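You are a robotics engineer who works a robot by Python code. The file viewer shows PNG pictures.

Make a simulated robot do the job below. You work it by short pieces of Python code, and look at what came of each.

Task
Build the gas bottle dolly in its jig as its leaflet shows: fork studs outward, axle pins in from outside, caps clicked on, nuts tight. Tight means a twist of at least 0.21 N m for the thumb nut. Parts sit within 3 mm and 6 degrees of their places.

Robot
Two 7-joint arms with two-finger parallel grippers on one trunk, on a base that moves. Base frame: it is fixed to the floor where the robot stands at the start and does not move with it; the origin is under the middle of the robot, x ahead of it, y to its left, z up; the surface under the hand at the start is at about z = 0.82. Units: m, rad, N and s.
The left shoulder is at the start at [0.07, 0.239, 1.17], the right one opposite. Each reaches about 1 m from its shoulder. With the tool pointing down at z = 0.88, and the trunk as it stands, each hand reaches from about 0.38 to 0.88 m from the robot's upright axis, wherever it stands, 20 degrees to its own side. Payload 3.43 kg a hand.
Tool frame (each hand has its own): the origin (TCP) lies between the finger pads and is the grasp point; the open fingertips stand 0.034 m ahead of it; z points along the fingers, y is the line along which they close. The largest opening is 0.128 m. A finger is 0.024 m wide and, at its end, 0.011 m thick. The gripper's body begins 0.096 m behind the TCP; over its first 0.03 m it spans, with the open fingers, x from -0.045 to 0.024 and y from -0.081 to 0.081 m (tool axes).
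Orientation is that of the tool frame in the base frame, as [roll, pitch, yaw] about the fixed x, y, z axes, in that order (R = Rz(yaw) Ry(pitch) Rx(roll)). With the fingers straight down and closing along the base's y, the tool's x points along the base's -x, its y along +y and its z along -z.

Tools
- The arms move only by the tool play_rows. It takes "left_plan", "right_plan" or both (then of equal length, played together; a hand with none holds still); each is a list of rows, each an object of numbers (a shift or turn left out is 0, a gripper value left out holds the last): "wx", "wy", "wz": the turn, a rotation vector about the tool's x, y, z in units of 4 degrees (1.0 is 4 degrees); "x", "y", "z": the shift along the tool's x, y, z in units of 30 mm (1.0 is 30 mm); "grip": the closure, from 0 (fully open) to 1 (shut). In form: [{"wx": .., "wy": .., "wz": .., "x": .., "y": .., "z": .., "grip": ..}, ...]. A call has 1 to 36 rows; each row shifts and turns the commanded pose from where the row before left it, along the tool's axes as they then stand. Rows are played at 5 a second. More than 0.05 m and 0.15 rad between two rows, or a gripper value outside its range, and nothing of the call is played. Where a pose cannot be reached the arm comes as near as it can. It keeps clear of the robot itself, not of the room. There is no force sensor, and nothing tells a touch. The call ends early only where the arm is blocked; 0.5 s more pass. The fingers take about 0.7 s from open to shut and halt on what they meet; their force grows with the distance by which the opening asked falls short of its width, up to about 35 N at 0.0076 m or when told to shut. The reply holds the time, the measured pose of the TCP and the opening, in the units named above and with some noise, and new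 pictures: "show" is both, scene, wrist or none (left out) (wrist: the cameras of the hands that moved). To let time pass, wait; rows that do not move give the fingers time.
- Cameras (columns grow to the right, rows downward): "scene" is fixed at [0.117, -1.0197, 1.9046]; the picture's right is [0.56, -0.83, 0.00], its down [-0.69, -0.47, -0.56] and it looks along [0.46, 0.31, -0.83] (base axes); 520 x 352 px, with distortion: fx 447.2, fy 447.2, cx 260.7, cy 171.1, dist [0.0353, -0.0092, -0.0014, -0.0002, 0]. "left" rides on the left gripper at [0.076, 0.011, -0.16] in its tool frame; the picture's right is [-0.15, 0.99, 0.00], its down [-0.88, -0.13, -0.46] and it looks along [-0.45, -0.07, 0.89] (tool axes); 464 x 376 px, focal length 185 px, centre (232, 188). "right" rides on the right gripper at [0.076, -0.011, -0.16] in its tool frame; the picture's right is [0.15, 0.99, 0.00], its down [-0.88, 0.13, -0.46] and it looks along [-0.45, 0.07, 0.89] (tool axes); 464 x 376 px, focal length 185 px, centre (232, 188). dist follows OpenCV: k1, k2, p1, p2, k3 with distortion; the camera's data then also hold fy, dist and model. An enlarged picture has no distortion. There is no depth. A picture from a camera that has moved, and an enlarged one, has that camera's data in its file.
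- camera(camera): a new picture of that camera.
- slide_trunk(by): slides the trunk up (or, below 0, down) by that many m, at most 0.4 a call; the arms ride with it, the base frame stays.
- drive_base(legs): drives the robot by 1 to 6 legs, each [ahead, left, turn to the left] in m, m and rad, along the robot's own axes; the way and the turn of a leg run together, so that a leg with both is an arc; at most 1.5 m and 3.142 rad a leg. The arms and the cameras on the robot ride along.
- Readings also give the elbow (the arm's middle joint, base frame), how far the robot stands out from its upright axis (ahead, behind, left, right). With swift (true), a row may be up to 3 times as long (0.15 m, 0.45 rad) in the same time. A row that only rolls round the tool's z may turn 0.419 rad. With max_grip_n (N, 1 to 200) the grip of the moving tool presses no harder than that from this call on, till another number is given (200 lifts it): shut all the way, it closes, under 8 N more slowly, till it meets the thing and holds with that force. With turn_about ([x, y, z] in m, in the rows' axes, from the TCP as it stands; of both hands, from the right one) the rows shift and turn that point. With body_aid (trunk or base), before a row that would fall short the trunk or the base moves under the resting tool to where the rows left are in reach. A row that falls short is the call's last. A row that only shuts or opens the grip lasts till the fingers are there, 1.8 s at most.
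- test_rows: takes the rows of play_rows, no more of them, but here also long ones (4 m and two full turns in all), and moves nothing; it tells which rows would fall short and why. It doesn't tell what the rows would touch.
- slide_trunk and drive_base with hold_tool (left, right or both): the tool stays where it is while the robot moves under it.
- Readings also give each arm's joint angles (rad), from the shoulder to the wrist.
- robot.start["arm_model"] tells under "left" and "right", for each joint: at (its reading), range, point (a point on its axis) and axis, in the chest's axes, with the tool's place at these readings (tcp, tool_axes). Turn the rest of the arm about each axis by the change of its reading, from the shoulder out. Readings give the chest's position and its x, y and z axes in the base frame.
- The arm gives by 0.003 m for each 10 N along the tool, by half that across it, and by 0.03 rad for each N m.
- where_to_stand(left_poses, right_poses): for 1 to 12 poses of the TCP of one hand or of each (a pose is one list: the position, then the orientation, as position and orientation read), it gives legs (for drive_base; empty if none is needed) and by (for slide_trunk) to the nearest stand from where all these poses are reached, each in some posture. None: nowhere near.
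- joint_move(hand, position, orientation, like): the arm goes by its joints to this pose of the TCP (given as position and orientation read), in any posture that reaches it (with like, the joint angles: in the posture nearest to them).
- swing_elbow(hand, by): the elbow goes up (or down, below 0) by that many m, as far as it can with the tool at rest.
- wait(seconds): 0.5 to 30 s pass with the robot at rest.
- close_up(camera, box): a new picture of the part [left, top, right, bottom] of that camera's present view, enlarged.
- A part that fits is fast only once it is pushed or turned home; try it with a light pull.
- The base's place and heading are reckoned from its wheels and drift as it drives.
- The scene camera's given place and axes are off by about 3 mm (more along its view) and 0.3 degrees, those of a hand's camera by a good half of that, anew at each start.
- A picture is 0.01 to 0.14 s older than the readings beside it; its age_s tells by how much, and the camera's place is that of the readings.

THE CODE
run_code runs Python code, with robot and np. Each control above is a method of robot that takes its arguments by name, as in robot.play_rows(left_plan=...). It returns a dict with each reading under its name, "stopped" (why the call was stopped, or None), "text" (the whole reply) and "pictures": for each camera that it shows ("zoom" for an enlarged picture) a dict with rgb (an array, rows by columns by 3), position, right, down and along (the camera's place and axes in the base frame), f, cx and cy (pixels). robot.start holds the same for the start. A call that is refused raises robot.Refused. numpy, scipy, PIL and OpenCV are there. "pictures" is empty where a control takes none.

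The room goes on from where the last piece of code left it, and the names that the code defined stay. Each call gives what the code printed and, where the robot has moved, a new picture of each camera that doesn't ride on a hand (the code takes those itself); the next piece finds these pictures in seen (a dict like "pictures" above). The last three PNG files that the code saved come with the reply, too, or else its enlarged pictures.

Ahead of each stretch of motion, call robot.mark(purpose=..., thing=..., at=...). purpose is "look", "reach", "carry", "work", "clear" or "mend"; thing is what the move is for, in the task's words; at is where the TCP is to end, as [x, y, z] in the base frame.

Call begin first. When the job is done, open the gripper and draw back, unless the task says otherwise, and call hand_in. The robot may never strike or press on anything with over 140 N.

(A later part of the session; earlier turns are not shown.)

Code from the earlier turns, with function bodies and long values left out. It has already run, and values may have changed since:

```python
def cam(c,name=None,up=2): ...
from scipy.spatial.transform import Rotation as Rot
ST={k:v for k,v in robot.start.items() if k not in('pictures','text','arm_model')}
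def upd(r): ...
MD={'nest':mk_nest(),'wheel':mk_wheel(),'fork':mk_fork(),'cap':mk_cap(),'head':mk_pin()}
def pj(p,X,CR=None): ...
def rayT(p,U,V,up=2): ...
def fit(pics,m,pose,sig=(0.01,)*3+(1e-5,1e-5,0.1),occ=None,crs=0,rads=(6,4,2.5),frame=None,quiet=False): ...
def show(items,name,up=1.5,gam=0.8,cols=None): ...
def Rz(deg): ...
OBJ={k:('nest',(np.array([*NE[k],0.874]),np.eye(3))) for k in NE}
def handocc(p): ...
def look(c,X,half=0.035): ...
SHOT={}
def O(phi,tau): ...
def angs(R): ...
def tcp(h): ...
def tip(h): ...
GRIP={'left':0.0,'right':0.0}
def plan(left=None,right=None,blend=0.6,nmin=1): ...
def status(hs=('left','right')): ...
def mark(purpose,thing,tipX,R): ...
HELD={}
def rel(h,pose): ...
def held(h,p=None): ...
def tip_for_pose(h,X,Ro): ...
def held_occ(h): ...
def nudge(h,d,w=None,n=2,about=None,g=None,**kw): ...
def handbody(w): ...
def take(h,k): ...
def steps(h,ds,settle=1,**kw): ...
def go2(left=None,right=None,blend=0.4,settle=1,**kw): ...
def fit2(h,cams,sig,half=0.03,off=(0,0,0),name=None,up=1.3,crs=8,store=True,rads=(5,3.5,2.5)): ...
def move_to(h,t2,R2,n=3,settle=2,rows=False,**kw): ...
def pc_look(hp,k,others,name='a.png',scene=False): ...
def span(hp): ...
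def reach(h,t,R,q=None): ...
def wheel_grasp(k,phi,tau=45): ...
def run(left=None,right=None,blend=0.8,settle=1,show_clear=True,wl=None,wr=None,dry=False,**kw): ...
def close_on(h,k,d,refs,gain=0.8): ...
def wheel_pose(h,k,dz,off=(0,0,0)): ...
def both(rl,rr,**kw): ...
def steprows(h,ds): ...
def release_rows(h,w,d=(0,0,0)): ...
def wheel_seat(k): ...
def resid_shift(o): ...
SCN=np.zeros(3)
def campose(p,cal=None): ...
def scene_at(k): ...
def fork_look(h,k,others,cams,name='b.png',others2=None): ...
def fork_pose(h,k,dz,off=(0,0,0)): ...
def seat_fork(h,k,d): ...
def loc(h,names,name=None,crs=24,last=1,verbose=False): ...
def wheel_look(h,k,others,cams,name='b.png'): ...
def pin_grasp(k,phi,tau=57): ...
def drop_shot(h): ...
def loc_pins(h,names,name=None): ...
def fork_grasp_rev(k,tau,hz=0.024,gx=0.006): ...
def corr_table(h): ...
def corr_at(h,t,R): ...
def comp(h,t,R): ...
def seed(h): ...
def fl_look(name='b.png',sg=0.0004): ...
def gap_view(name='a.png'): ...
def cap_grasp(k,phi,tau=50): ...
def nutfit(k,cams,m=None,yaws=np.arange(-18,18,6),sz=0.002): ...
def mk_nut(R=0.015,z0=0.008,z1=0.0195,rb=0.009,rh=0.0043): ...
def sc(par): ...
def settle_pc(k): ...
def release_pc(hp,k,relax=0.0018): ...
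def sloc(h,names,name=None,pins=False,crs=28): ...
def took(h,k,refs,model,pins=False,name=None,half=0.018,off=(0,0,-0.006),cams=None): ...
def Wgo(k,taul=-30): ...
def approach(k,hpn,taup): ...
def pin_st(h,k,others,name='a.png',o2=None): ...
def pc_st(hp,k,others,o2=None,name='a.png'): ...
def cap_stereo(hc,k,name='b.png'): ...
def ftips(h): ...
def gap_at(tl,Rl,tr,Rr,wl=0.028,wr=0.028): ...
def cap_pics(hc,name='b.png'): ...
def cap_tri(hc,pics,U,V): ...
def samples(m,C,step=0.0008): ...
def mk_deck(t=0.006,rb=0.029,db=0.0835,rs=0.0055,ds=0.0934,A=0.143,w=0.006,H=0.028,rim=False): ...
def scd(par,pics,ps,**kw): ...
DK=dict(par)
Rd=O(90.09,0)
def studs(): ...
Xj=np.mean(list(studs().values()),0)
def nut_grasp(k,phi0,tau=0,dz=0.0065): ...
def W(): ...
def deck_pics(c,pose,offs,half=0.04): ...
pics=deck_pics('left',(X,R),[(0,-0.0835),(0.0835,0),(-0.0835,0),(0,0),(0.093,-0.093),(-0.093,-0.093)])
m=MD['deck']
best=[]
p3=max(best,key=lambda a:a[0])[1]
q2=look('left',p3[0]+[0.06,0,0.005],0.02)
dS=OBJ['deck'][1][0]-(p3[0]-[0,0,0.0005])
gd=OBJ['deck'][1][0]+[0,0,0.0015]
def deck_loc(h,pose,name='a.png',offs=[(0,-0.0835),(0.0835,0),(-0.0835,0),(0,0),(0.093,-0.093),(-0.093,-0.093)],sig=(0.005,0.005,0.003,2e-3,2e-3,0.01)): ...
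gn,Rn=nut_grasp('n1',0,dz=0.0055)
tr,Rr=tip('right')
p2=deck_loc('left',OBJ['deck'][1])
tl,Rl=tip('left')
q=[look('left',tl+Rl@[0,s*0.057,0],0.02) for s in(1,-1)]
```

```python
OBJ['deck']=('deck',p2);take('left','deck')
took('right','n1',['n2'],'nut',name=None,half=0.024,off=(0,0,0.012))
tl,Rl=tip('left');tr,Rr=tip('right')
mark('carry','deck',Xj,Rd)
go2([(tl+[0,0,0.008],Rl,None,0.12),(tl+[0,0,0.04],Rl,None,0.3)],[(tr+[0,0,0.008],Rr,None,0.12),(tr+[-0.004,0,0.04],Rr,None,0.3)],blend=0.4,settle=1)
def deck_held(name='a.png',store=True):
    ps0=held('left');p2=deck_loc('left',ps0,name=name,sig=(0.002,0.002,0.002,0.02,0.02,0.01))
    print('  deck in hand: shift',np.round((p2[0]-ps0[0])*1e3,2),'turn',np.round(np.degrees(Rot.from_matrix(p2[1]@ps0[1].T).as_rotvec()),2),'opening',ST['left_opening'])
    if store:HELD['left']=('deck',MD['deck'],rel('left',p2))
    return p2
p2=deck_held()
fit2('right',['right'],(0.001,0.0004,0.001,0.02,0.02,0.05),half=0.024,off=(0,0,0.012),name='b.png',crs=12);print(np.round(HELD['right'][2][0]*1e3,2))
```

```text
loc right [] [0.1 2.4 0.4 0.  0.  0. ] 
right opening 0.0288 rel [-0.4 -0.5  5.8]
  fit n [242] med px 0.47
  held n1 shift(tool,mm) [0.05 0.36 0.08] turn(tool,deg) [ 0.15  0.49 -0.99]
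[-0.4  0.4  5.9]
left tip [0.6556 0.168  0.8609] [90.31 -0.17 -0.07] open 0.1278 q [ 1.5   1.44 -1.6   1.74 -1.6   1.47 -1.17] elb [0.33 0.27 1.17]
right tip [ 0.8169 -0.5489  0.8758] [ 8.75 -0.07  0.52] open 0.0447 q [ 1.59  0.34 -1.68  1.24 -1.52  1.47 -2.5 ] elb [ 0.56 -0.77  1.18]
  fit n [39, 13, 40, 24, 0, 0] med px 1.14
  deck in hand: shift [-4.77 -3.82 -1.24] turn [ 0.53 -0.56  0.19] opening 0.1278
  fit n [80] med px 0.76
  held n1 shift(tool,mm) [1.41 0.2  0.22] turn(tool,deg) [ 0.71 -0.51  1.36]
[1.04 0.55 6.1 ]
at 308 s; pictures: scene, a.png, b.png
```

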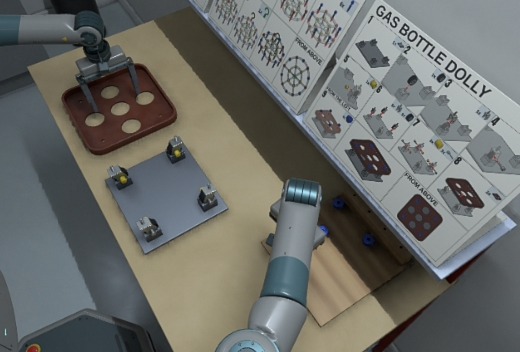

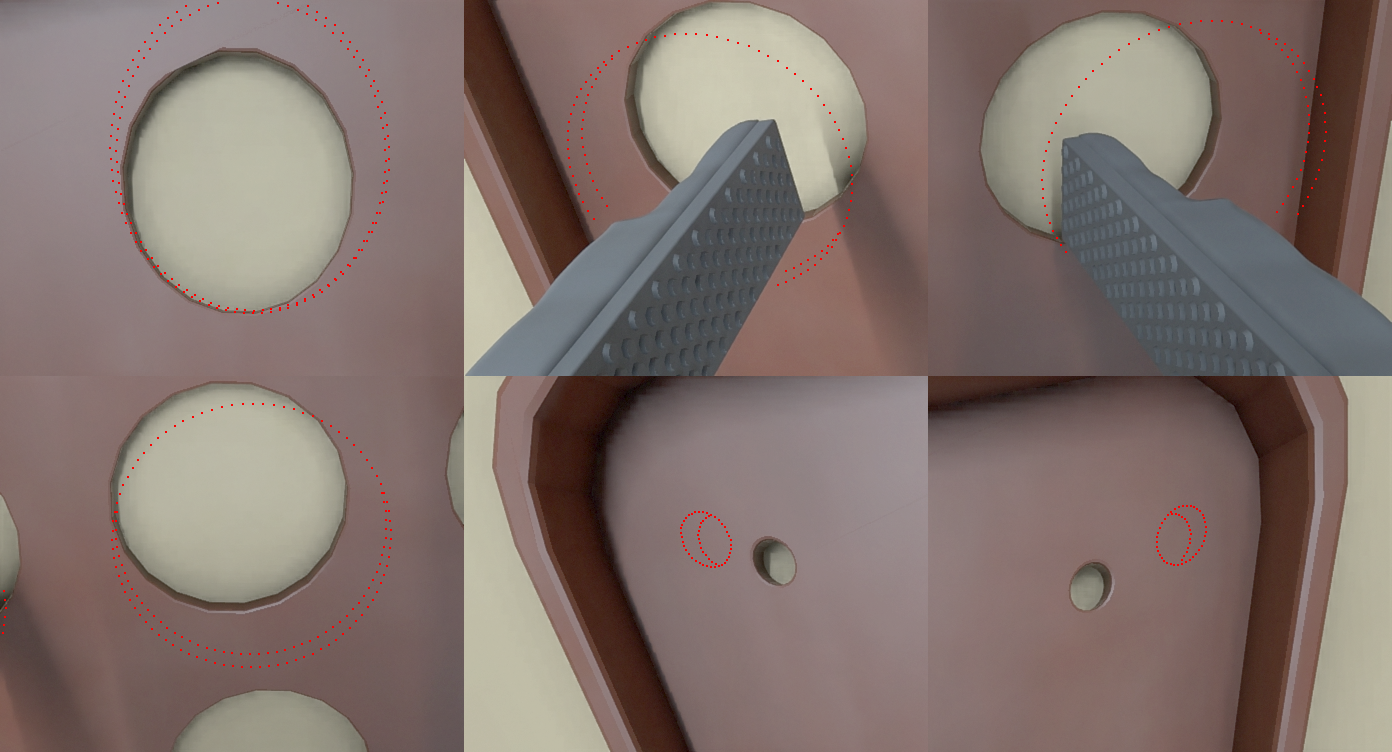

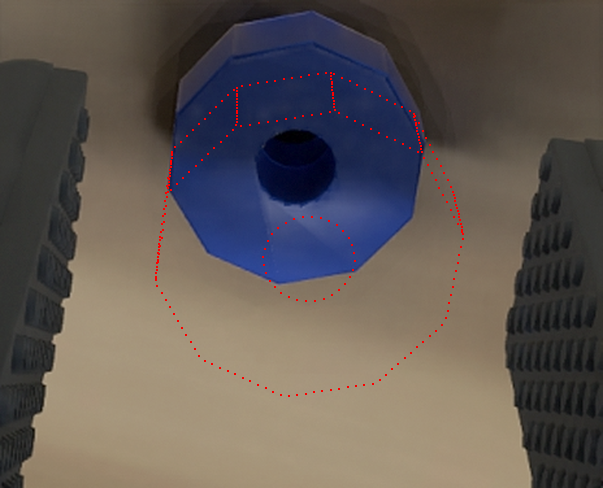

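```python
def play(pl,quiet=False,**kw):
    n=len(next(iter(pl.values())))
    for i in range(0,n,36):
        r=upd(robot.play_rows(**{k:v[i:i+36] for k,v in pl.items()},**kw))
        for k,v in pl.items():
            for row in v[i:i+36]:
                if 'grip' in row:GRIP[k[:-5]]=row['grip']
        if r['stopped'] or not r['text'].startswith('clock'):print('!!',r['stopped'],r['text'].split('clock')[0]);
        if r['stopped']:break
    if not quiet:status([k[:-5] for k in pl])
    return r
HELD.clear();OBJ['deck']=('deck',(np.array([0.655,0.1613,0.8239]),Rz(0.0)));OBJ['n1']=('nut',(np.array([0.8212,-0.5483,0.8292]),Rz(8.4)))
seed('left');SHOT[('left',ST['clock'])][:3]+=dS
p2=deck_loc('left',OBJ['deck'][1]);tl,Rl=tip('left');print('tip - deck',np.round((tl-p2[0])*1e3,1),angs(Rl),np.degrees(Rot.from_matrix(p2[1]).as_rotvec()))
sloc('right',['n2']);b=nutfit('n1',['right'],sz=1e-5,yaws=[0]);print(b[0],b[2][0],np.degrees(Rot.from_matrix(b[2][1]).as_rotvec()));OBJ['n1']=('nut',b[2]);show([(b[3][0],[(MD['nut'],b[2])])],'b.png')
```

```text
fit n [170, 93, 94, 136, 44, 48] med px 0.74
tip - deck [-0.8  1.9 38.5] [90.31 -0.17 -0.07] [ 0.0156  0.0429 -0.0489]
  loc right [('n2', 69)] [ 0.3  1.6 -0.1  0.3 -0.   0.3] 
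151 [ 0.8215 -0.5481  0.8292] [0.     0.     9.6229]
at 308 s; pictures: a.png, b.png
```

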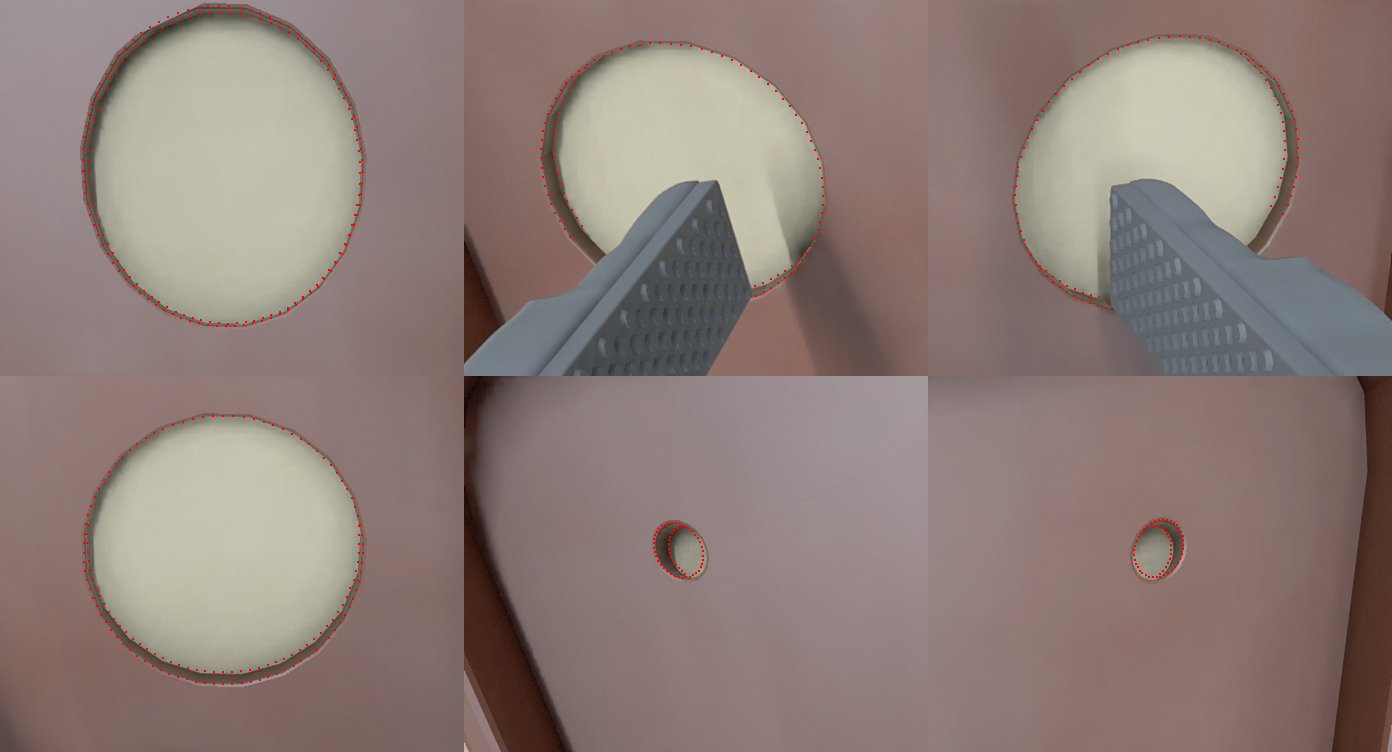

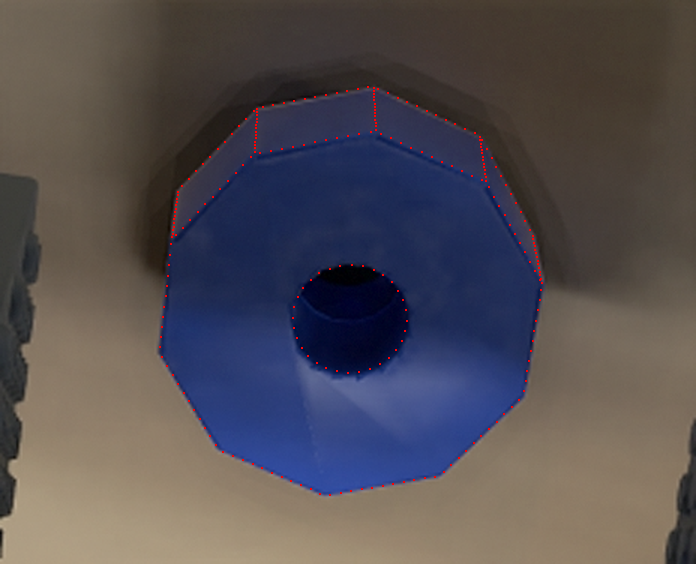

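```python
tl,Rl=tip('left');gl=p2[0]+[0,0.0003,-0.0003];gn,Rn=nut_grasp('n1',0,dz=0.0055)
mark('mend','deck',gl,Rl)
pl=plan([(gl+[0,0,0.012],O(90.15,0),0.128,0.45),(gl,O(90.15,0),0.128,0.2)],[(gn+[0,0,0.014],Rn,0.044,0.45),(gn,Rn,0.044,0.25)],blend=0.4)
play({k:v+[{},dict(grip=1.0),{}] for k,v in pl.items()},quiet=True)
print(ST['left_opening'],ST['right_opening'],GRIP)
seed('left');SHOT[('left',ST['clock'])][:3]+=dS
p2=deck_loc('left',OBJ['deck'][1],name=None);tl,Rl=tip('left');print('tip - deck',np.round((tl-p2[0])*1e3,1),angs(Rl),np.degrees(Rot.from_matrix(p2[1]).as_rotvec()))
q=[look('left',tl+Rl@[0,s*0.057,0],0.02) for s in(1,-1)];show([(p,) for p in q],'a.png',up=1.3,gam=0.6)
OBJ['deck']=('deck',p2);take('left','deck')
took('right','n1',['n2'],'nut',name='b.png',half=0.024,off=(0,0,0.012))
```

```text
0.117 0.0286 {'left': 1.0, 'right': 1.0}
  fit n [144, 78, 83, 134, 48, 51] med px 0.72
tip - deck [0.2 1.4 1.6] [89.89  0.02  0.15] [ 0.0058  0.0478 -0.1935]
  loc right [] [0.1 2.3 0.4 0.  0.  0. ] 
right opening 0.0286 rel [ 0.5 -0.4  7.2]
  fit n [243] med px 0.46
  held n1 shift(tool,mm) [-0.32  0.45 -0.78] turn(tool,deg) [0.5  0.59 0.49]
[0.2 0.5 6.4]
at 311 s; pictures: scene, a.png, b.png
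```

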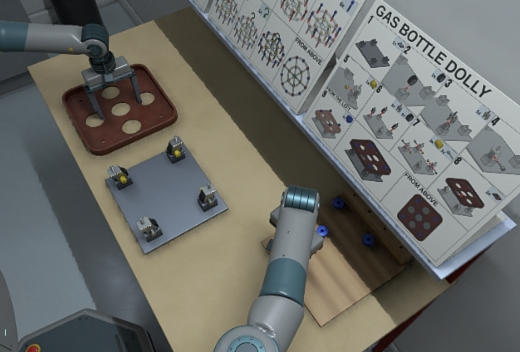

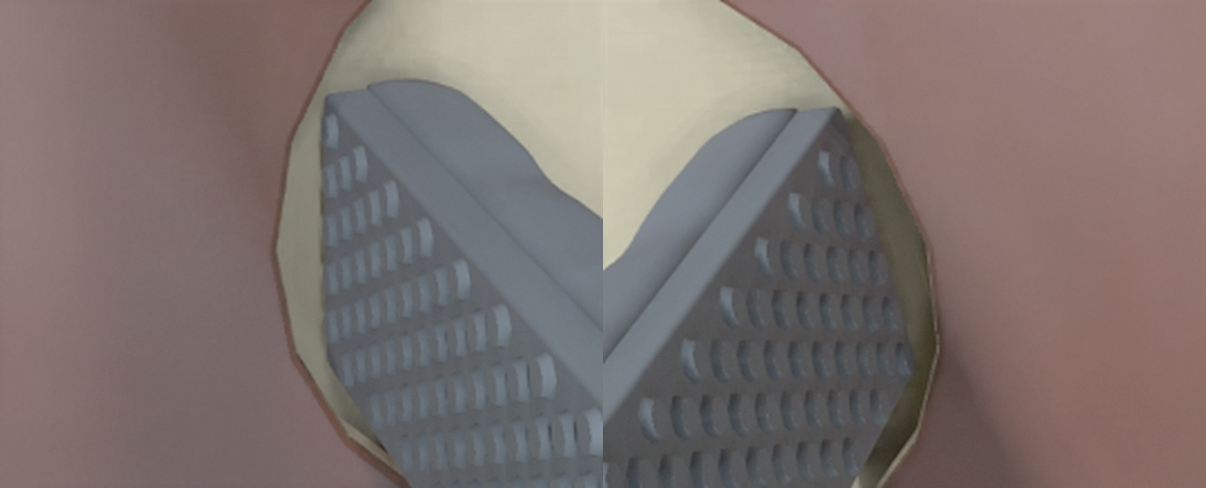

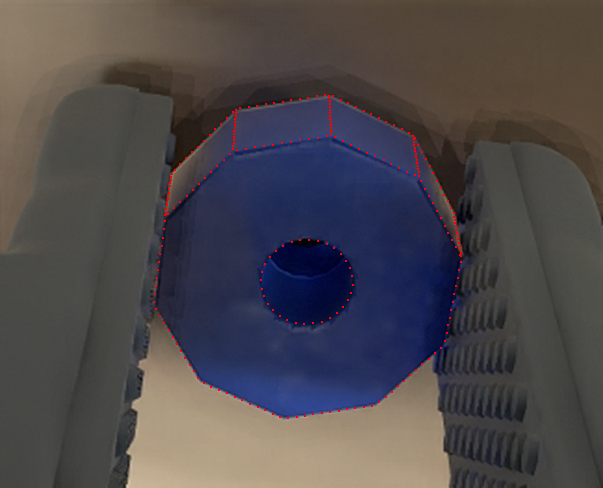

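```python
tl,Rl=tip('left');tr,Rr=tip('right')
mark('carry','deck',Xj,Rd)
go2([(tl+[0,0,0.008],Rl,None,0.12),(tl+[0,0,0.04],Rl,None,0.3)],[(tr+[0,0,0.008],Rr,None,0.12),(tr+[-0.004,0,0.04],Rr,None,0.3)],blend=0.4,settle=1)
p2=deck_held()
fit2('right',['right'],(0.001,0.0004,0.001,0.02,0.02,0.05),half=0.024,off=(0,0,0.012),name='b.png',crs=12);print(np.round(HELD['right'][2][0]*1e3,2))
```

```text
left tip [0.6583 0.1652 0.8642] [89.95 -0.16  0.21] open 0.117 q [ 1.48  1.43 -1.57  1.74 -1.6   1.48 -1.17] elb [0.33 0.27 1.17]
right tip [ 0.8188 -0.5471  0.8761] [ 9.23 -0.15 -0.26] open 0.0286 q [ 1.59  0.33 -1.68  1.23 -1.52  1.48 -2.5 ] elb [ 0.56 -0.77  1.18]
  fit n [175, 77, 84, 135, 41, 46] med px 0.74
  deck in hand: shift [ 0.07 -0.1   0.21] turn [ 0.3   0.19 -0.01] opening 0.117
  fit n [231] med px 0.44
  held n1 shift(tool,mm) [-0.03  0.   -0.08] turn(tool,deg) [-0.2   0.06 -0.02]
[0.17 0.46 6.33]
at 312 s; pictures: scene, a.png, b.png
```

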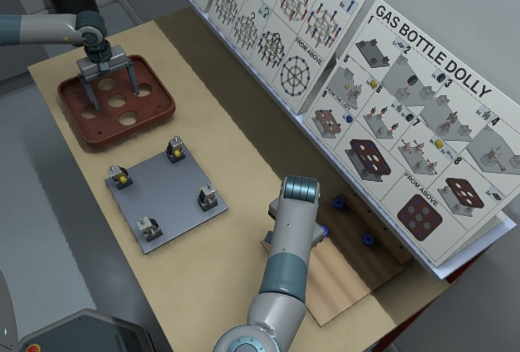

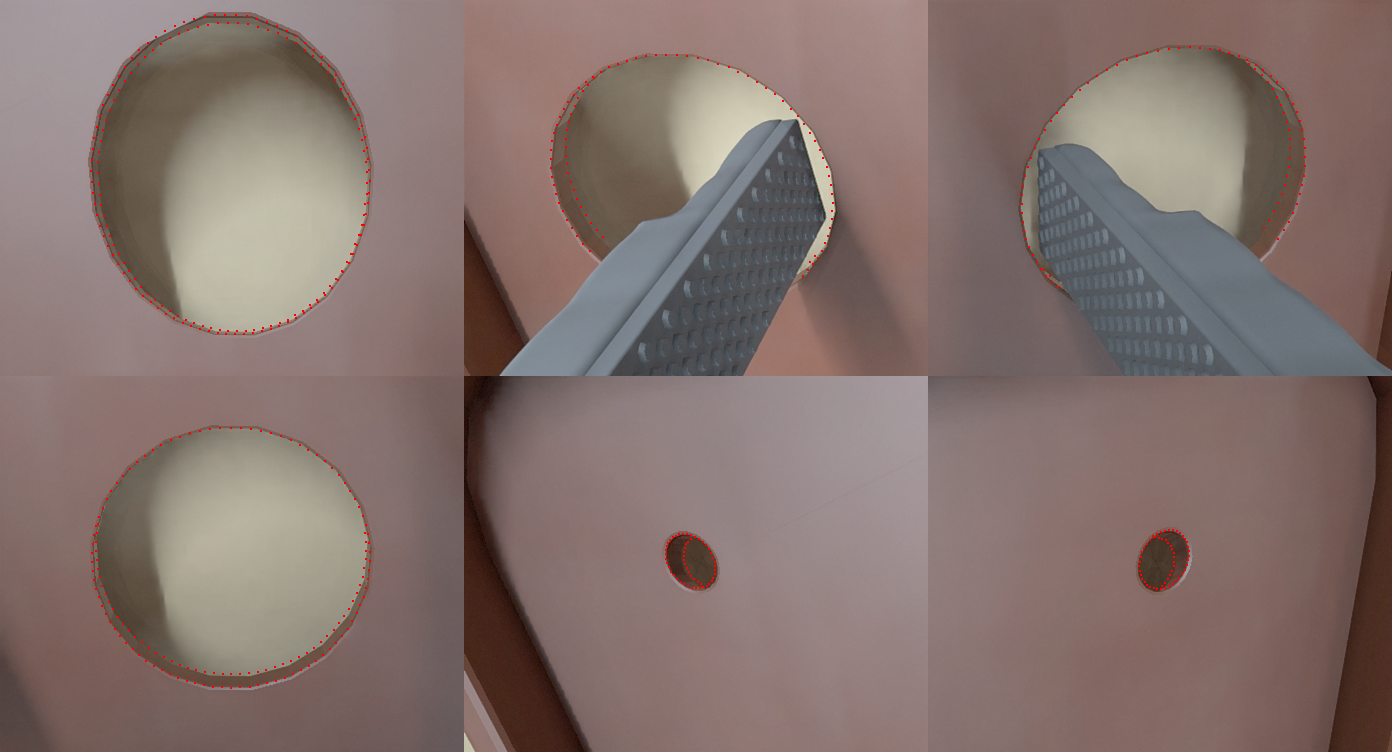

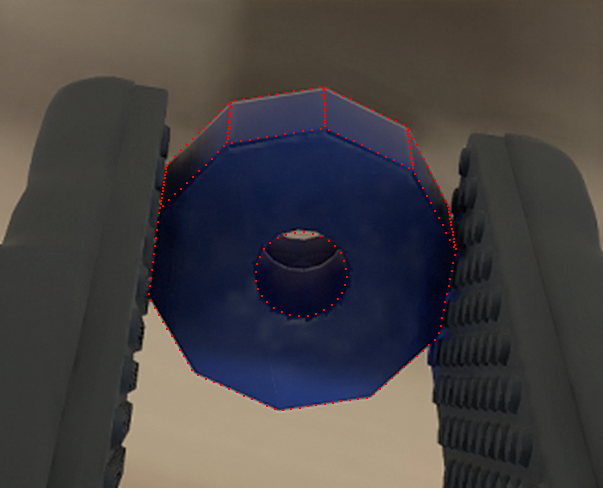

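```python
tl,Rl=tip('left');tr,Rr=tip('right')
S=studs();print(Xj)
def deck_pose(dz,X=None,yaw=0.05):return tip_for_pose('left',(Xj if X is None else X)+[0,0,dz],Rz(yaw))
th,Rh=deck_pose(0.045);print(th,angs(Rh))
wl=[(tl+[0,-0.01,0.075],Rl,None,0.55),(np.array([0.65,0.07,0.985]),Rh,None,0.6),(np.array([0.638,-0.15,0.985]),Rh,None,0.6),(comp('left',th,Rh),Rh,None,0.4)]
tw,Rw=np.array([0.655,-0.475,0.99]),O(68,30)
wr=[(tr+[-0.02,0,0.05],Rr,None,0.5),(np.array([0.72,-0.52,0.98]),O(38,14),None,0.6),(tw,Rw,None,0.6)]
print(reach('right',tw,Rw))
run(wl,wr,dry=True,wl=0.117,wr=0.029)
```

```text
[ 0.636  -0.2021  0.905 ]
[ 0.6361 -0.2006  0.9514] [90.15 -0.29 -0.09]
(np.float64(27.8), array([ 1.54,  0.72, -1.37,  2.07, -1.54,  1.22, -2.97]))
left: 156:FNL6/107PFL 155:FNL6/107PFL 160:FNL6/103PFL 187:shelf4/100FL 188:FNL4/73FNL 151:PNL1/49FFL 111:PNL0/56FFL 82:FNL0/57FFL 58:FFL2/57FFL 58:FFL2/57FFL 58:FFL2/56FFR 50:FFL2/49FFR 57:FFL2/35FFR 66:FFL2/35FFL
right: 48:shelf8/78n2 50:shelf8/79n2 59:shelf8/90n2 72:shelf8/106n2 85:shelf8/124n2 96:shelf8/143n2 106:shelf4/162n2 115:shelf4/180n2 121:FFR0/183FR 127:shelf4/174FR 135:FFR0/164FR 136:FNR0/155FR 131:FNR0/151FR
gap [535, 534, 528, 511, 468, 425, 381, 338, 297, 256, 221, 200, 184, 180]
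test 22 rows: right hand would fall short: row 20 (row 20: joint 7 at its end (1 is at the shoulder); short by 0.004 m and 0.035 rad; another posture of the arm reaches the last pose; with body_aid the robot looks for a place from which the rows are in reach)
at 312 s; pictures: scene
```

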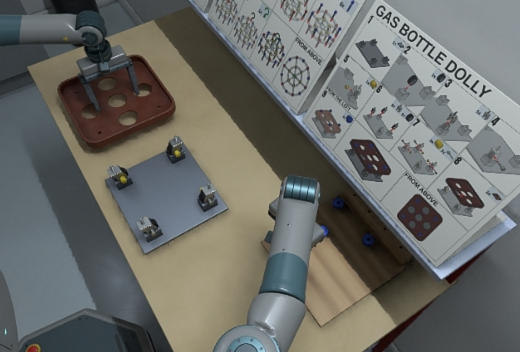

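```python
tw,Rw=np.array([0.635,-0.475,0.99]),O(55,28)
wr=[(tr+[-0.02,0,0.05],Rr,None,0.5),(np.array([0.72,-0.52,0.98]),O(32,14),None,0.6),(tw,Rw,None,0.6)]
print(reach('right',tw,Rw))
if run(wl,wr,wl=0.117,wr=0.029):
    seed('left');p2=deck_held(name='b.png')
    sloc('right',['NR','FR'],name='c.png')
    p=cam('right') if False else None
    pics=[look('right',np.array([0.636,-0.28,0.92]),0.16),look('scene',np.array([0.636,-0.2,0.92]),0.2)]
    show([(p,[(MD['deck'],held('left'))]) for p in pics],'a.png',up=1.7,gam=0.7)
```

```text
(np.float64(0.1), array([ 1.69,  0.72, -1.54,  2.2 , -1.65,  1.16, -2.67]))
left: 156:FNL6/107PFL 155:FNL6/107PFL 160:FNL6/103PFL 187:shelf4/100FL 188:FNL4/73FNL 151:PNL1/49FFL 111:PNL0/56FFL 82:FNL0/57FFL 58:FFL2/57FFL 58:FFL2/57FFL 58:FFL2/56FFR 50:FFL2/49FFR 57:FFL2/35FFR 66:FFL2/35FFL
right: 48:shelf8/78n2 50:shelf8/79n2 59:shelf8/90n2 73:shelf8/107n2 90:shelf8/129n2 107:shelf8/152n2 121:shelf4/175n2 117:FFR0/184FR 125:FFR0/172FR 135:FFR0/160FR 130:PNR0/151FR
gap [535, 534, 528, 513, 471, 425, 378, 333, 288, 244, 205, 182, 167, 164]
test 22 rows: every row is in reach
left tip [ 0.6338 -0.1993  0.9529] [90.12 -0.34 -0.25] open 0.117 q [ 1.64  0.85 -1.51  2.14 -1.48  1.63 -0.18] elb [0.53 0.13 1.2 ]
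right tip [ 0.6334 -0.4774  0.9883] [55.25 28.29  0.04] open 0.0286 q [ 1.64  0.72 -1.49  2.22 -1.68  1.2  -2.66] elb [ 0.47 -0.91  1.21]
  fit n [170, 75, 82, 139, 37, 47] med px 0.79
  deck in hand: shift [-0.05 -0.    0.01] turn [-0.07 -0.    0.03] opening 0.117
  loc right [('NR', 173)] [ 2.6  2.7 -0.4  0.8 -0.8 -0.5]
at 318 s; pictures: scene, b.png, c.png, a.png
```

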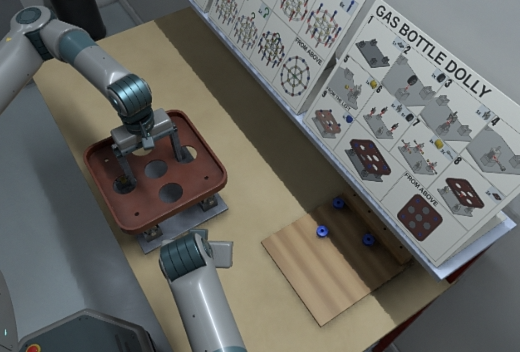

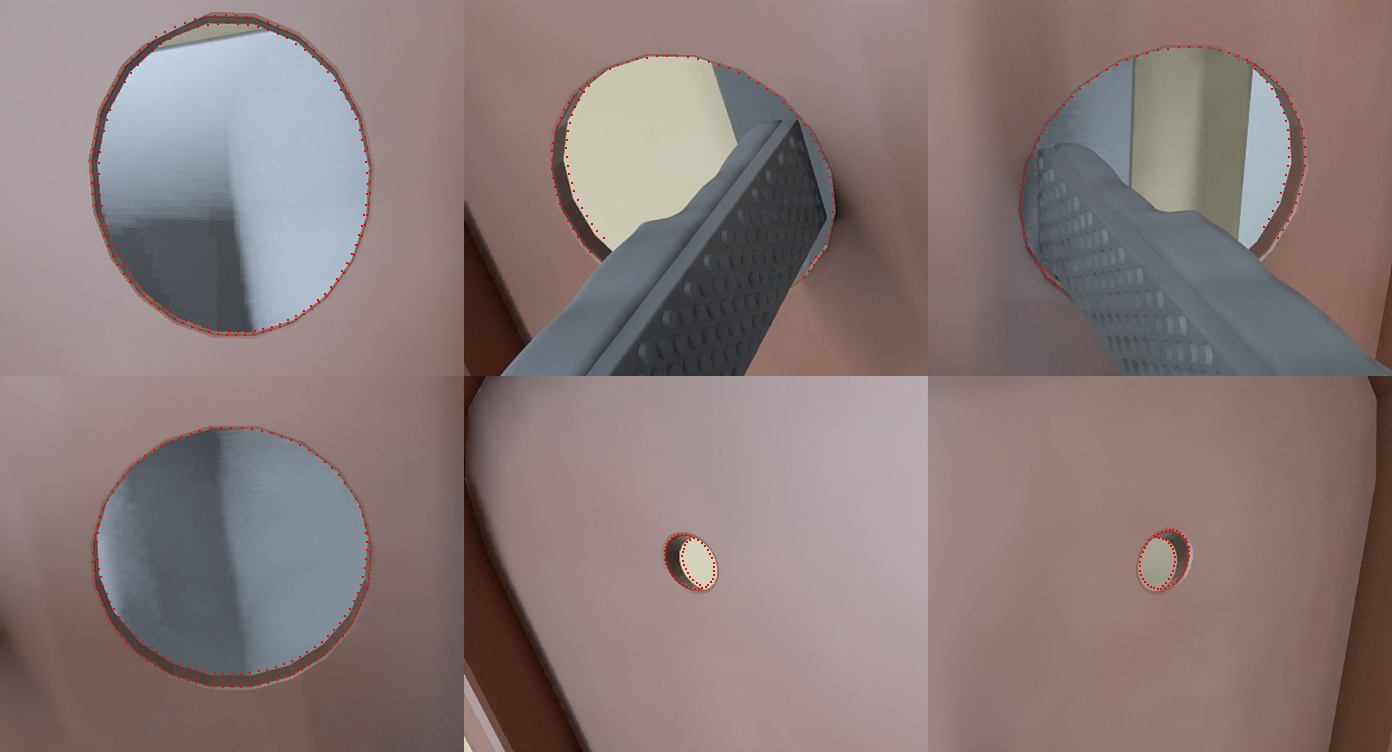

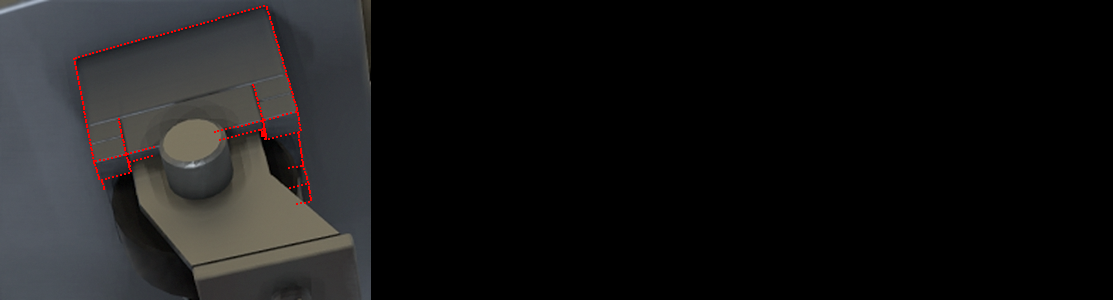

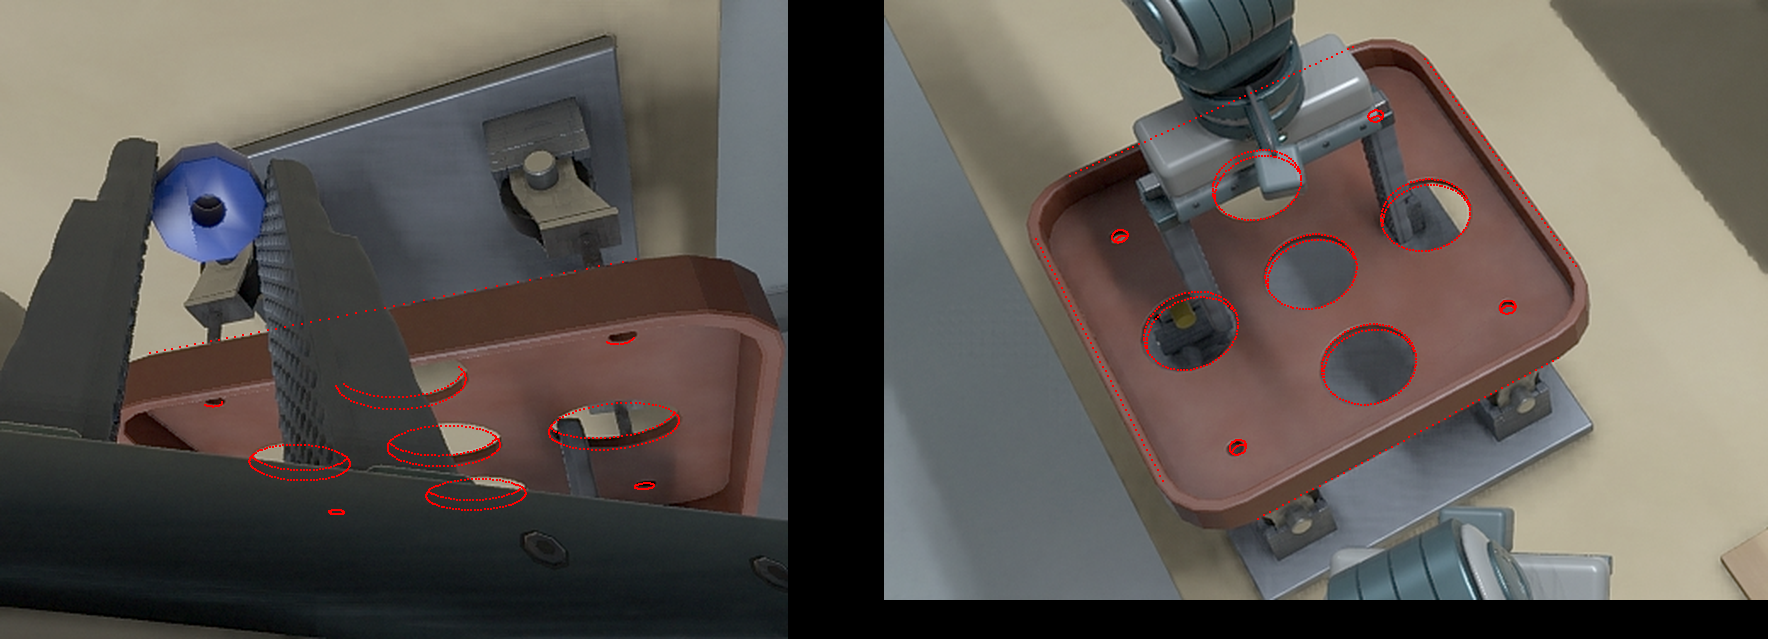

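```python
print(SCN)
def deck_world(name='a.png'):
    ps0=held('left');m=MD['deck']
    pr=deck_pics('right',ps0,[(-0.0835,0),(-0.093,-0.093),(0.093,-0.093),(-0.093,0.093),(0,0)],0.035)+[look('right',ps0[0]+[-0.05,-0.14,0.01],0.05)]
    pS=deck_pics('scene',ps0,[(-0.07,-0.07),(0.07,-0.07),(-0.07,0.07)],0.06)
    ex=[(handbody(ST['left_opening']),tcp('left')),(handbody(ST['right_opening']),tcp('right'))]+held_occ('right')
    oc=lambda p:(handocc(p) if p['cam']=='right' else [])+([ex[0]]+ex[2:] if p['cam']=='right' else ex)
    for nm,pp in(('right',pr),('scene',pS),('both',pr+pS)):
        p2,ob=fit(pp,m,ps0,sig=(0.003,0.003,0.002,0.004,0.004,0.006),crs=12,occ=oc,frame=np.eye(3),quiet=True)
        print(nm,[len(o[1]) for o in ob],'deck - jig',np.round((p2[0]-Xj)*1e3,2),np.round(np.degrees(Rot.from_matrix(p2[1]).as_rotvec()),2))
    print('by left',np.round((ps0[0]-Xj)*1e3,2),np.round(np.degrees(Rot.from_matrix(ps0[1]).as_rotvec()),2))
    if name:show([(p,[(m,p2)],oc) for p in pr[:3]+pr[5:]+pS[:2]],name,up=1.0,gam=0.6,cols=3)
    return p2
scene_at('NR');print(SCN)
pw=deck_world()
```

```text
[0.0001 0.0001 0.    ]
[-0.0001 -0.0003  0.    ]
right [82, 57, 20, 33, 21, 90] deck - jig [-3.18  0.1  45.16] [-0.24 -0.24  0.17]
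scene [277, 268, 203] deck - jig [-3.45 -3.09 52.19] [-0.13 -0.15  0.08]
both [76, 54, 14, 22, 23, 102, 224, 180, 156] deck - jig [-2.83  2.48 44.37] [ 0.05 -0.31  0.11]
by left [-1.74 -0.24 46.32] [-0.12 -0.16  0.06]
at 318 s; pictures: a.png
```

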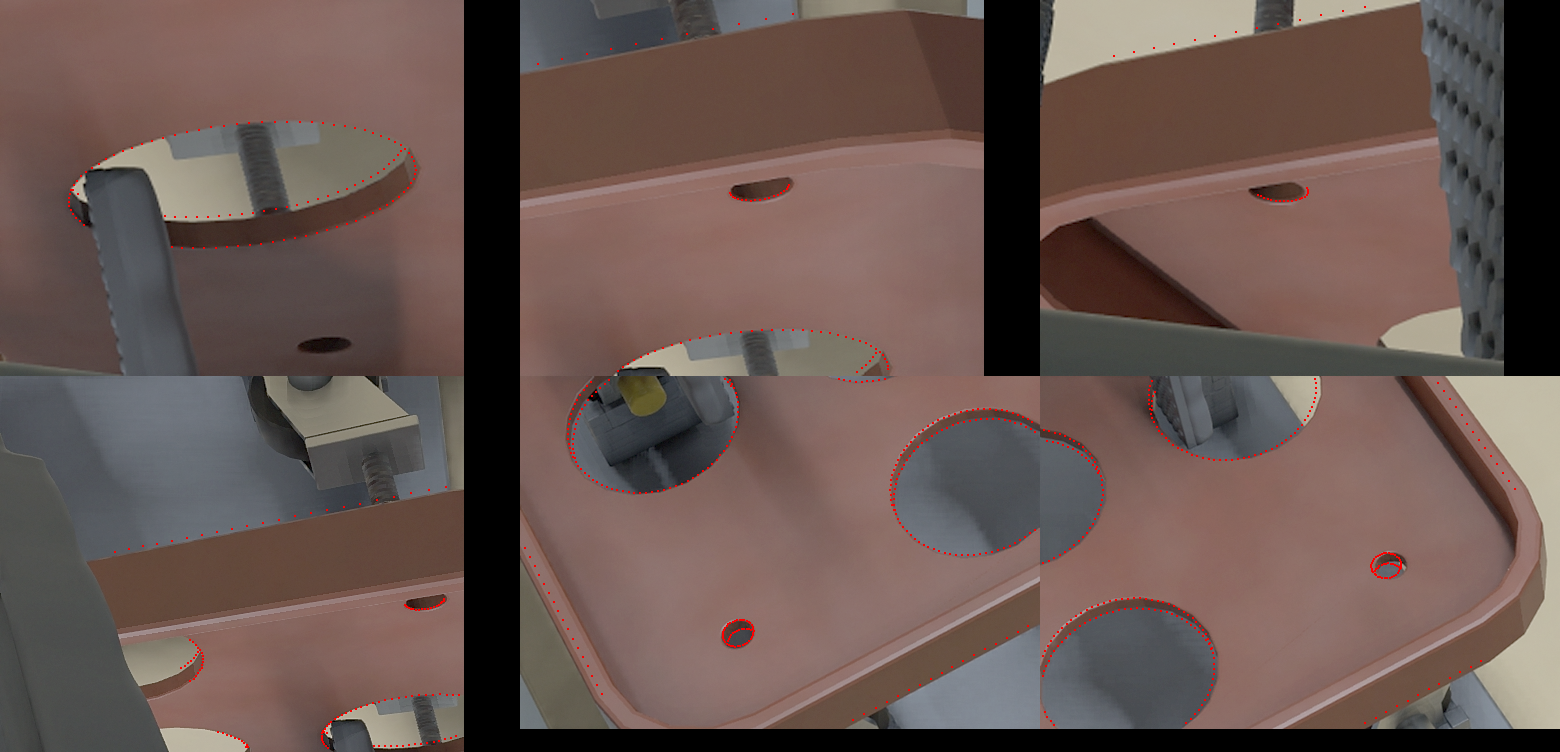

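```python
X,R=held('left');tl,Rl=tip('left')
w=-np.radians([-0.12,-0.2,0.05])
d=np.array([0.0029,-0.0008,-0.0205])
play({'left_plan':nudge('left',d*[1,1,0.6],w,n=3,rows=True)+steprows('left',[(0,0,-3),(0,0,-3),(0,0,-2.2)])+[{},{}]},quiet=True)
seed('left');p2=deck_held(name=None)
def hole_pics(name='a.png',cams=('left',)):
    X,R=held('left') if 'left' in HELD else OBJ['deck'][1];ds=DK['ds'];its=[]
    for c in cams:
        for a in(1,-1):
            p=look(c,X+R@[a*ds,-ds,0.002],0.011);its.append((p,))
    show(its,name,up=1.4,gam=0.5);return [i[0] for i in its]
hp_=hole_pics(cams=('left','scene'))
print('by left',np.round((held('left')[0]-Xj)*1e3,2))
```

```text
fit n [171, 75, 82, 139, 35, 46] med px 0.72
  deck in hand: shift [ 0.01  0.01 -0.08] turn [-0.08 -0.05 -0.  ] opening 0.117
by left [ 2.02 -2.49 25.33]
at 320 s; pictures: scene, a.png
```

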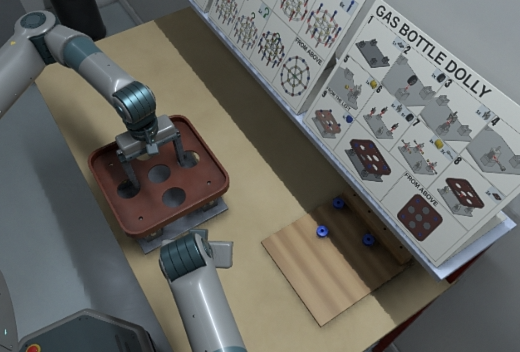

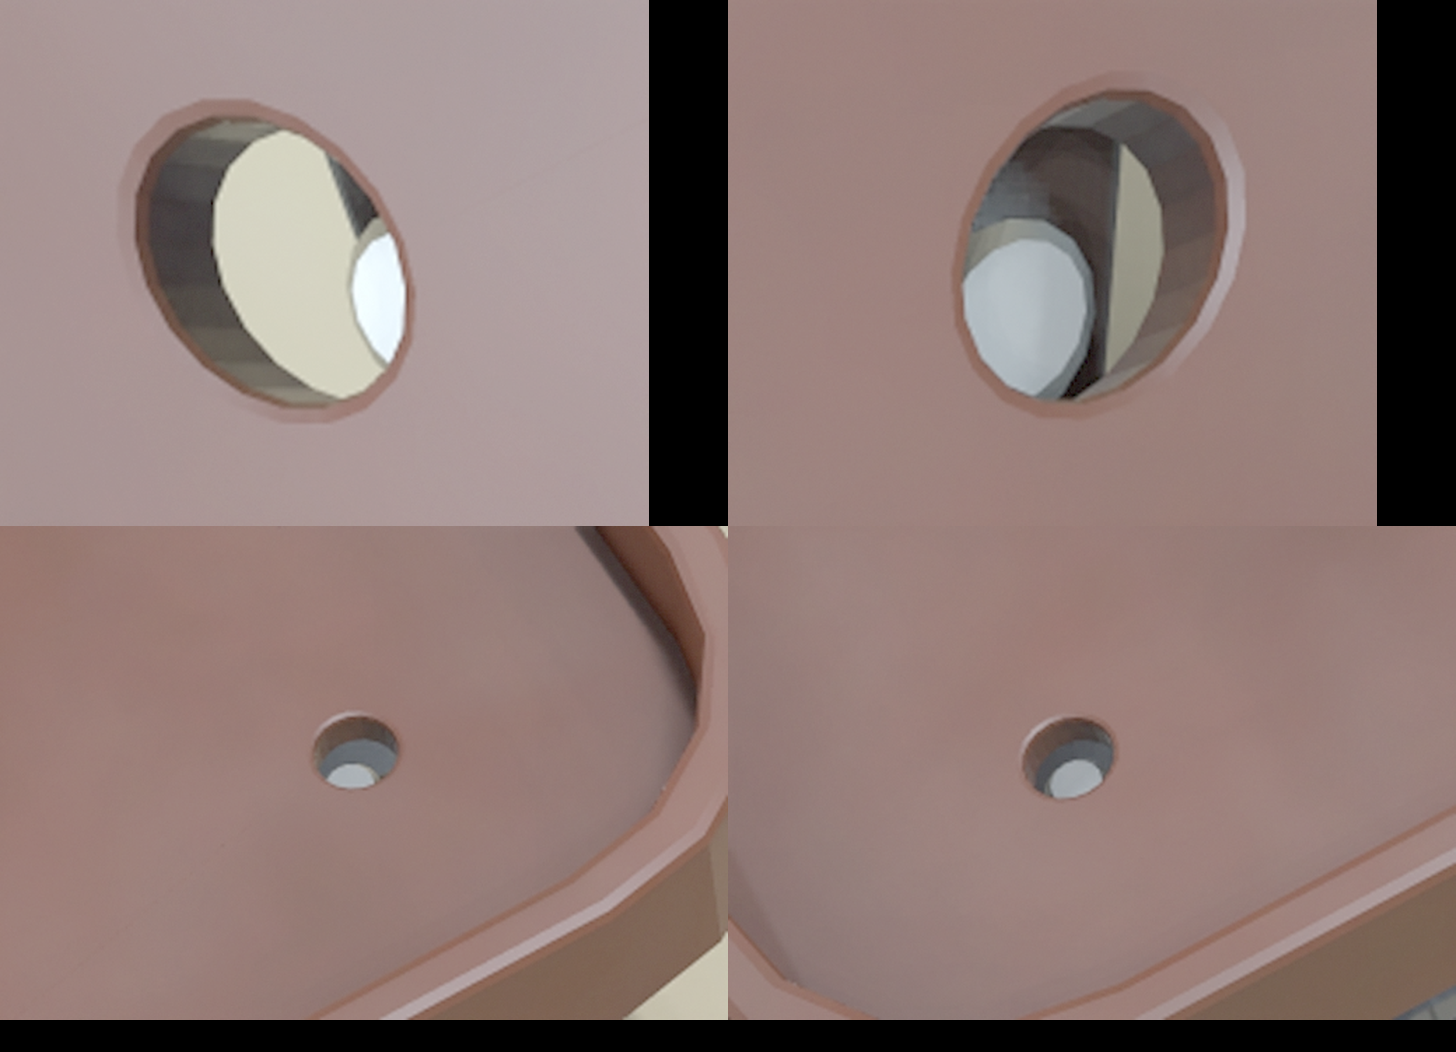

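```python
def stud_off(pics,hole_px,stud_px,sp=0.1873):
    X,R=held('left') if 'left' in HELD else OBJ['deck'][1]
    def onp(p,U,V,z):
        o,d=rayT(p,U,V,1.4);o=R.T@(o-X);d=R.T@d;return o+d*(z-o[2])/d[2]
    H=[onp(p,*u,DK['t']-0.0005) for p,u in zip(pics,hole_px)];print('holes',np.round(np.array(H)*1e3,2))
    for g in np.arange(-0.004,0.0081,0.001):
        Sx=[onp(p,*u,-g) for p,u in zip(pics,stud_px)]
        print('g %.0f'%(g*1e3),'spacing diff %.2f'%(((Sx[0]-Sx[1])[0]-(H[0]-H[1])[0])*1e3),[np.round((a-b)[:2]*1e3,2) for a,b in zip(Sx,H)])
stud_off(hp_[:2],[(277,262),(362,246)],[(417,310),(297,317)])
print({k:np.round((v-Xj)*1e3,1) for k,v in studs().items()})
```

```text
holes [[ 93.05 -93.21   5.95]
 [-93.08 -93.24   5.95]]
g -4 spacing diff -5.54 [array([-3.93,  2.29]), array([1.61, 1.88])]
g -3 spacing diff -4.59 [array([-3.4,  2.2]), array([1.18, 1.78])]
g -2 spacing diff -3.64 [array([-2.88,  2.11]), array([0.76, 1.69])]
g -1 spacing diff -2.68 [array([-2.35,  2.02]), array([0.34, 1.6 ])]
g 0 spacing diff -1.73 [array([-1.82,  1.93]), array([-0.09,  1.5 ])]
g 1 spacing diff -0.78 [array([-1.29,  1.84]), array([-0.51,  1.41])]
g 2 spacing diff 0.17 [array([-0.77,  1.75]), array([-0.94,  1.32])]
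g 3 spacing diff 1.12 [array([-0.24,  1.66]), array([-1.36,  1.22])]
g 4 spacing diff 2.07 [array([0.29, 1.57]), array([-1.79,  1.13])]
g 5 spacing diff 3.03 [array([0.82, 1.47]), array([-2.21,  1.04])]
g 6 spacing diff 3.98 [array([1.34, 1.38]), array([-2.63,  0.94])]
g 7 spacing diff 4.93 [array([1.87, 1.29]), array([-3.06,  0.85])]
g 8 spacing diff 5.88 [array([2.4, 1.2]), array([-3.48,  0.76])]
{'NR': array([-93.5, -93.5,   0.1]), 'FR': array([ 93.8, -92.8,   0. ]), 'NL': array([-94. ,  93.3,  -0.2]), 'FL': array([93.7, 93. ,  0.1])}
at 320 s; pictures: none, as the robot has not moved
```

```python
mark('carry','deck',Xj,Rd)
steps('left',[(-0.9,1.3,-0.5),(0,0,-1.5),(0,0,-2),(0,0,-2.5),(0,0,-2.5)],settle=2,quiet=True)
seed('left');p2=deck_held(name=None);hp_=hole_pics(cams=('left',))
X,R=held('left');ds=DK['ds'];show([(look('scene',X+R@[a*ds,b*ds,0.004],0.014),) for a,b in((-1,1),(1,1),(-1,-1),(1,-1))],'b.png',up=1.0,gam=0.6)
print('by left',np.round((held('left')[0]-Xj)*1e3,2),angs(tip('left')[1]))
```

```text
fit n [171, 76, 84, 140, 45, 51] med px 0.74
  deck in hand: shift [ 0.02 -0.02 -0.01] turn [ 0.2  -0.01  0.02] opening 0.117
by left [ 0.11 -1.88 16.06] [90.21 -0.35 -0.16]
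at 321 s; pictures: scene, a.png, b.png
```

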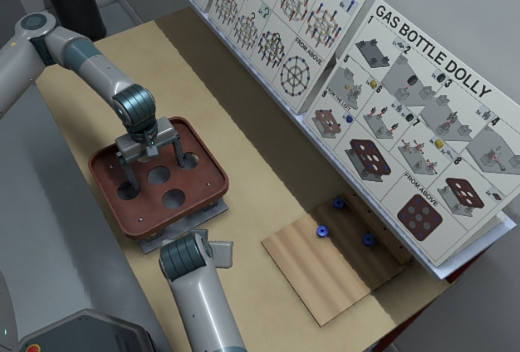

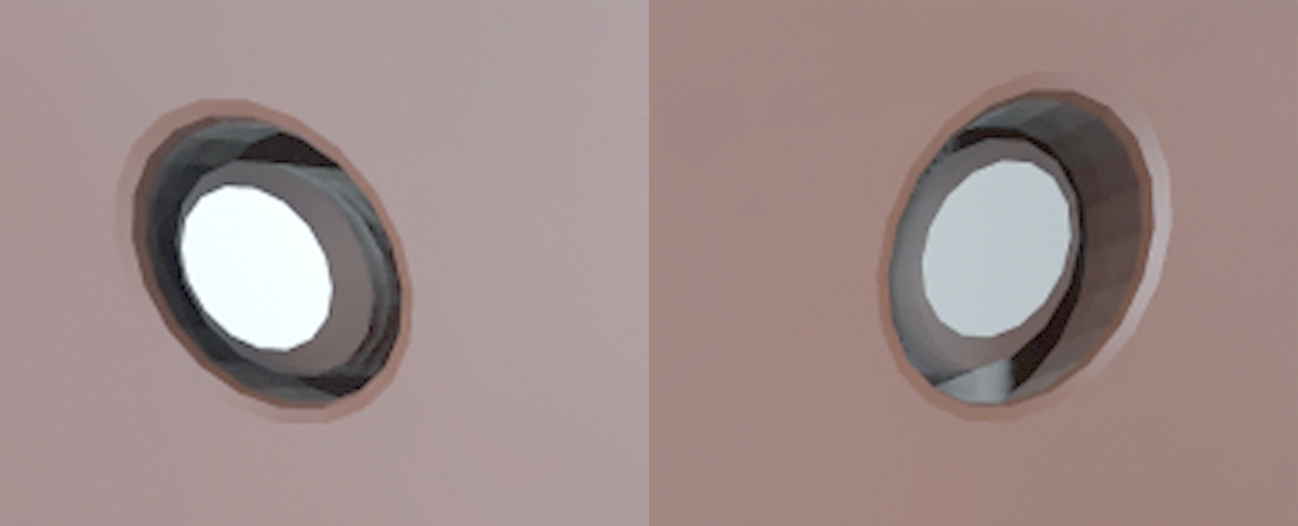

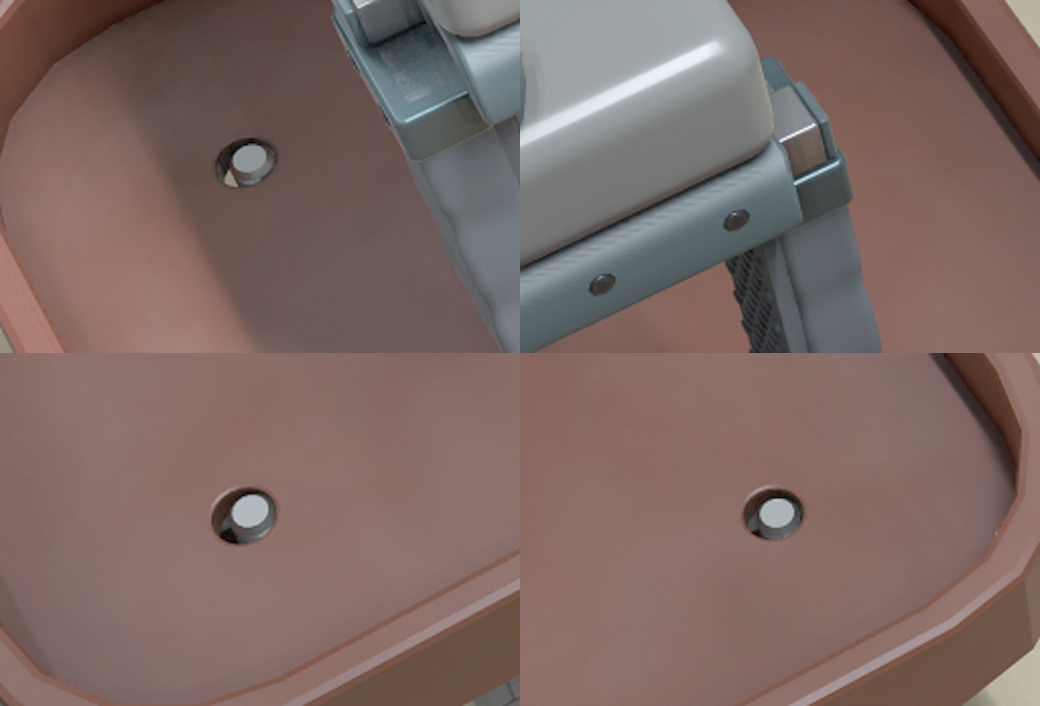

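```python
steps('left',[(0.6,0,-3),(0,0,-4),(0,0,-4),(0,0,-2.5),(0,0,-2.0)],settle=2,quiet=True)
seed('left');p2=deck_held(name=None);hp_=hole_pics(cams=('left',),name='b.png')
print('by left',np.round((held('left')[0]-Xj)*1e3,2),angs(tip('left')[1]))
pw=deck_world()
```

```text
fit n [174, 77, 80, 138, 38, 38] med px 0.72
  deck in hand: shift [-0.01 -0.    0.04] turn [-0.15  0.01 -0.01] opening 0.117
by left [-0.66 -0.67  0.93] [90.08 -0.1  -0.05]
right [99, 61, 45, 63, 58, 116] deck - jig [-0.93 -0.51 -0.14] [ 0.01 -0.01  0.04]
scene [255, 263, 180] deck - jig [-1.38 -3.78  6.92] [0.13 0.02 0.04]
both [98, 65, 40, 61, 61, 125, 216, 163, 133] deck - jig [-0.84  1.24 -0.95] [ 0.1  -0.02  0.08]
by left [-0.66 -0.67  0.93] [ 0.09 -0.01  0.02]
at 323 s; pictures: scene, b.png, a.png
```

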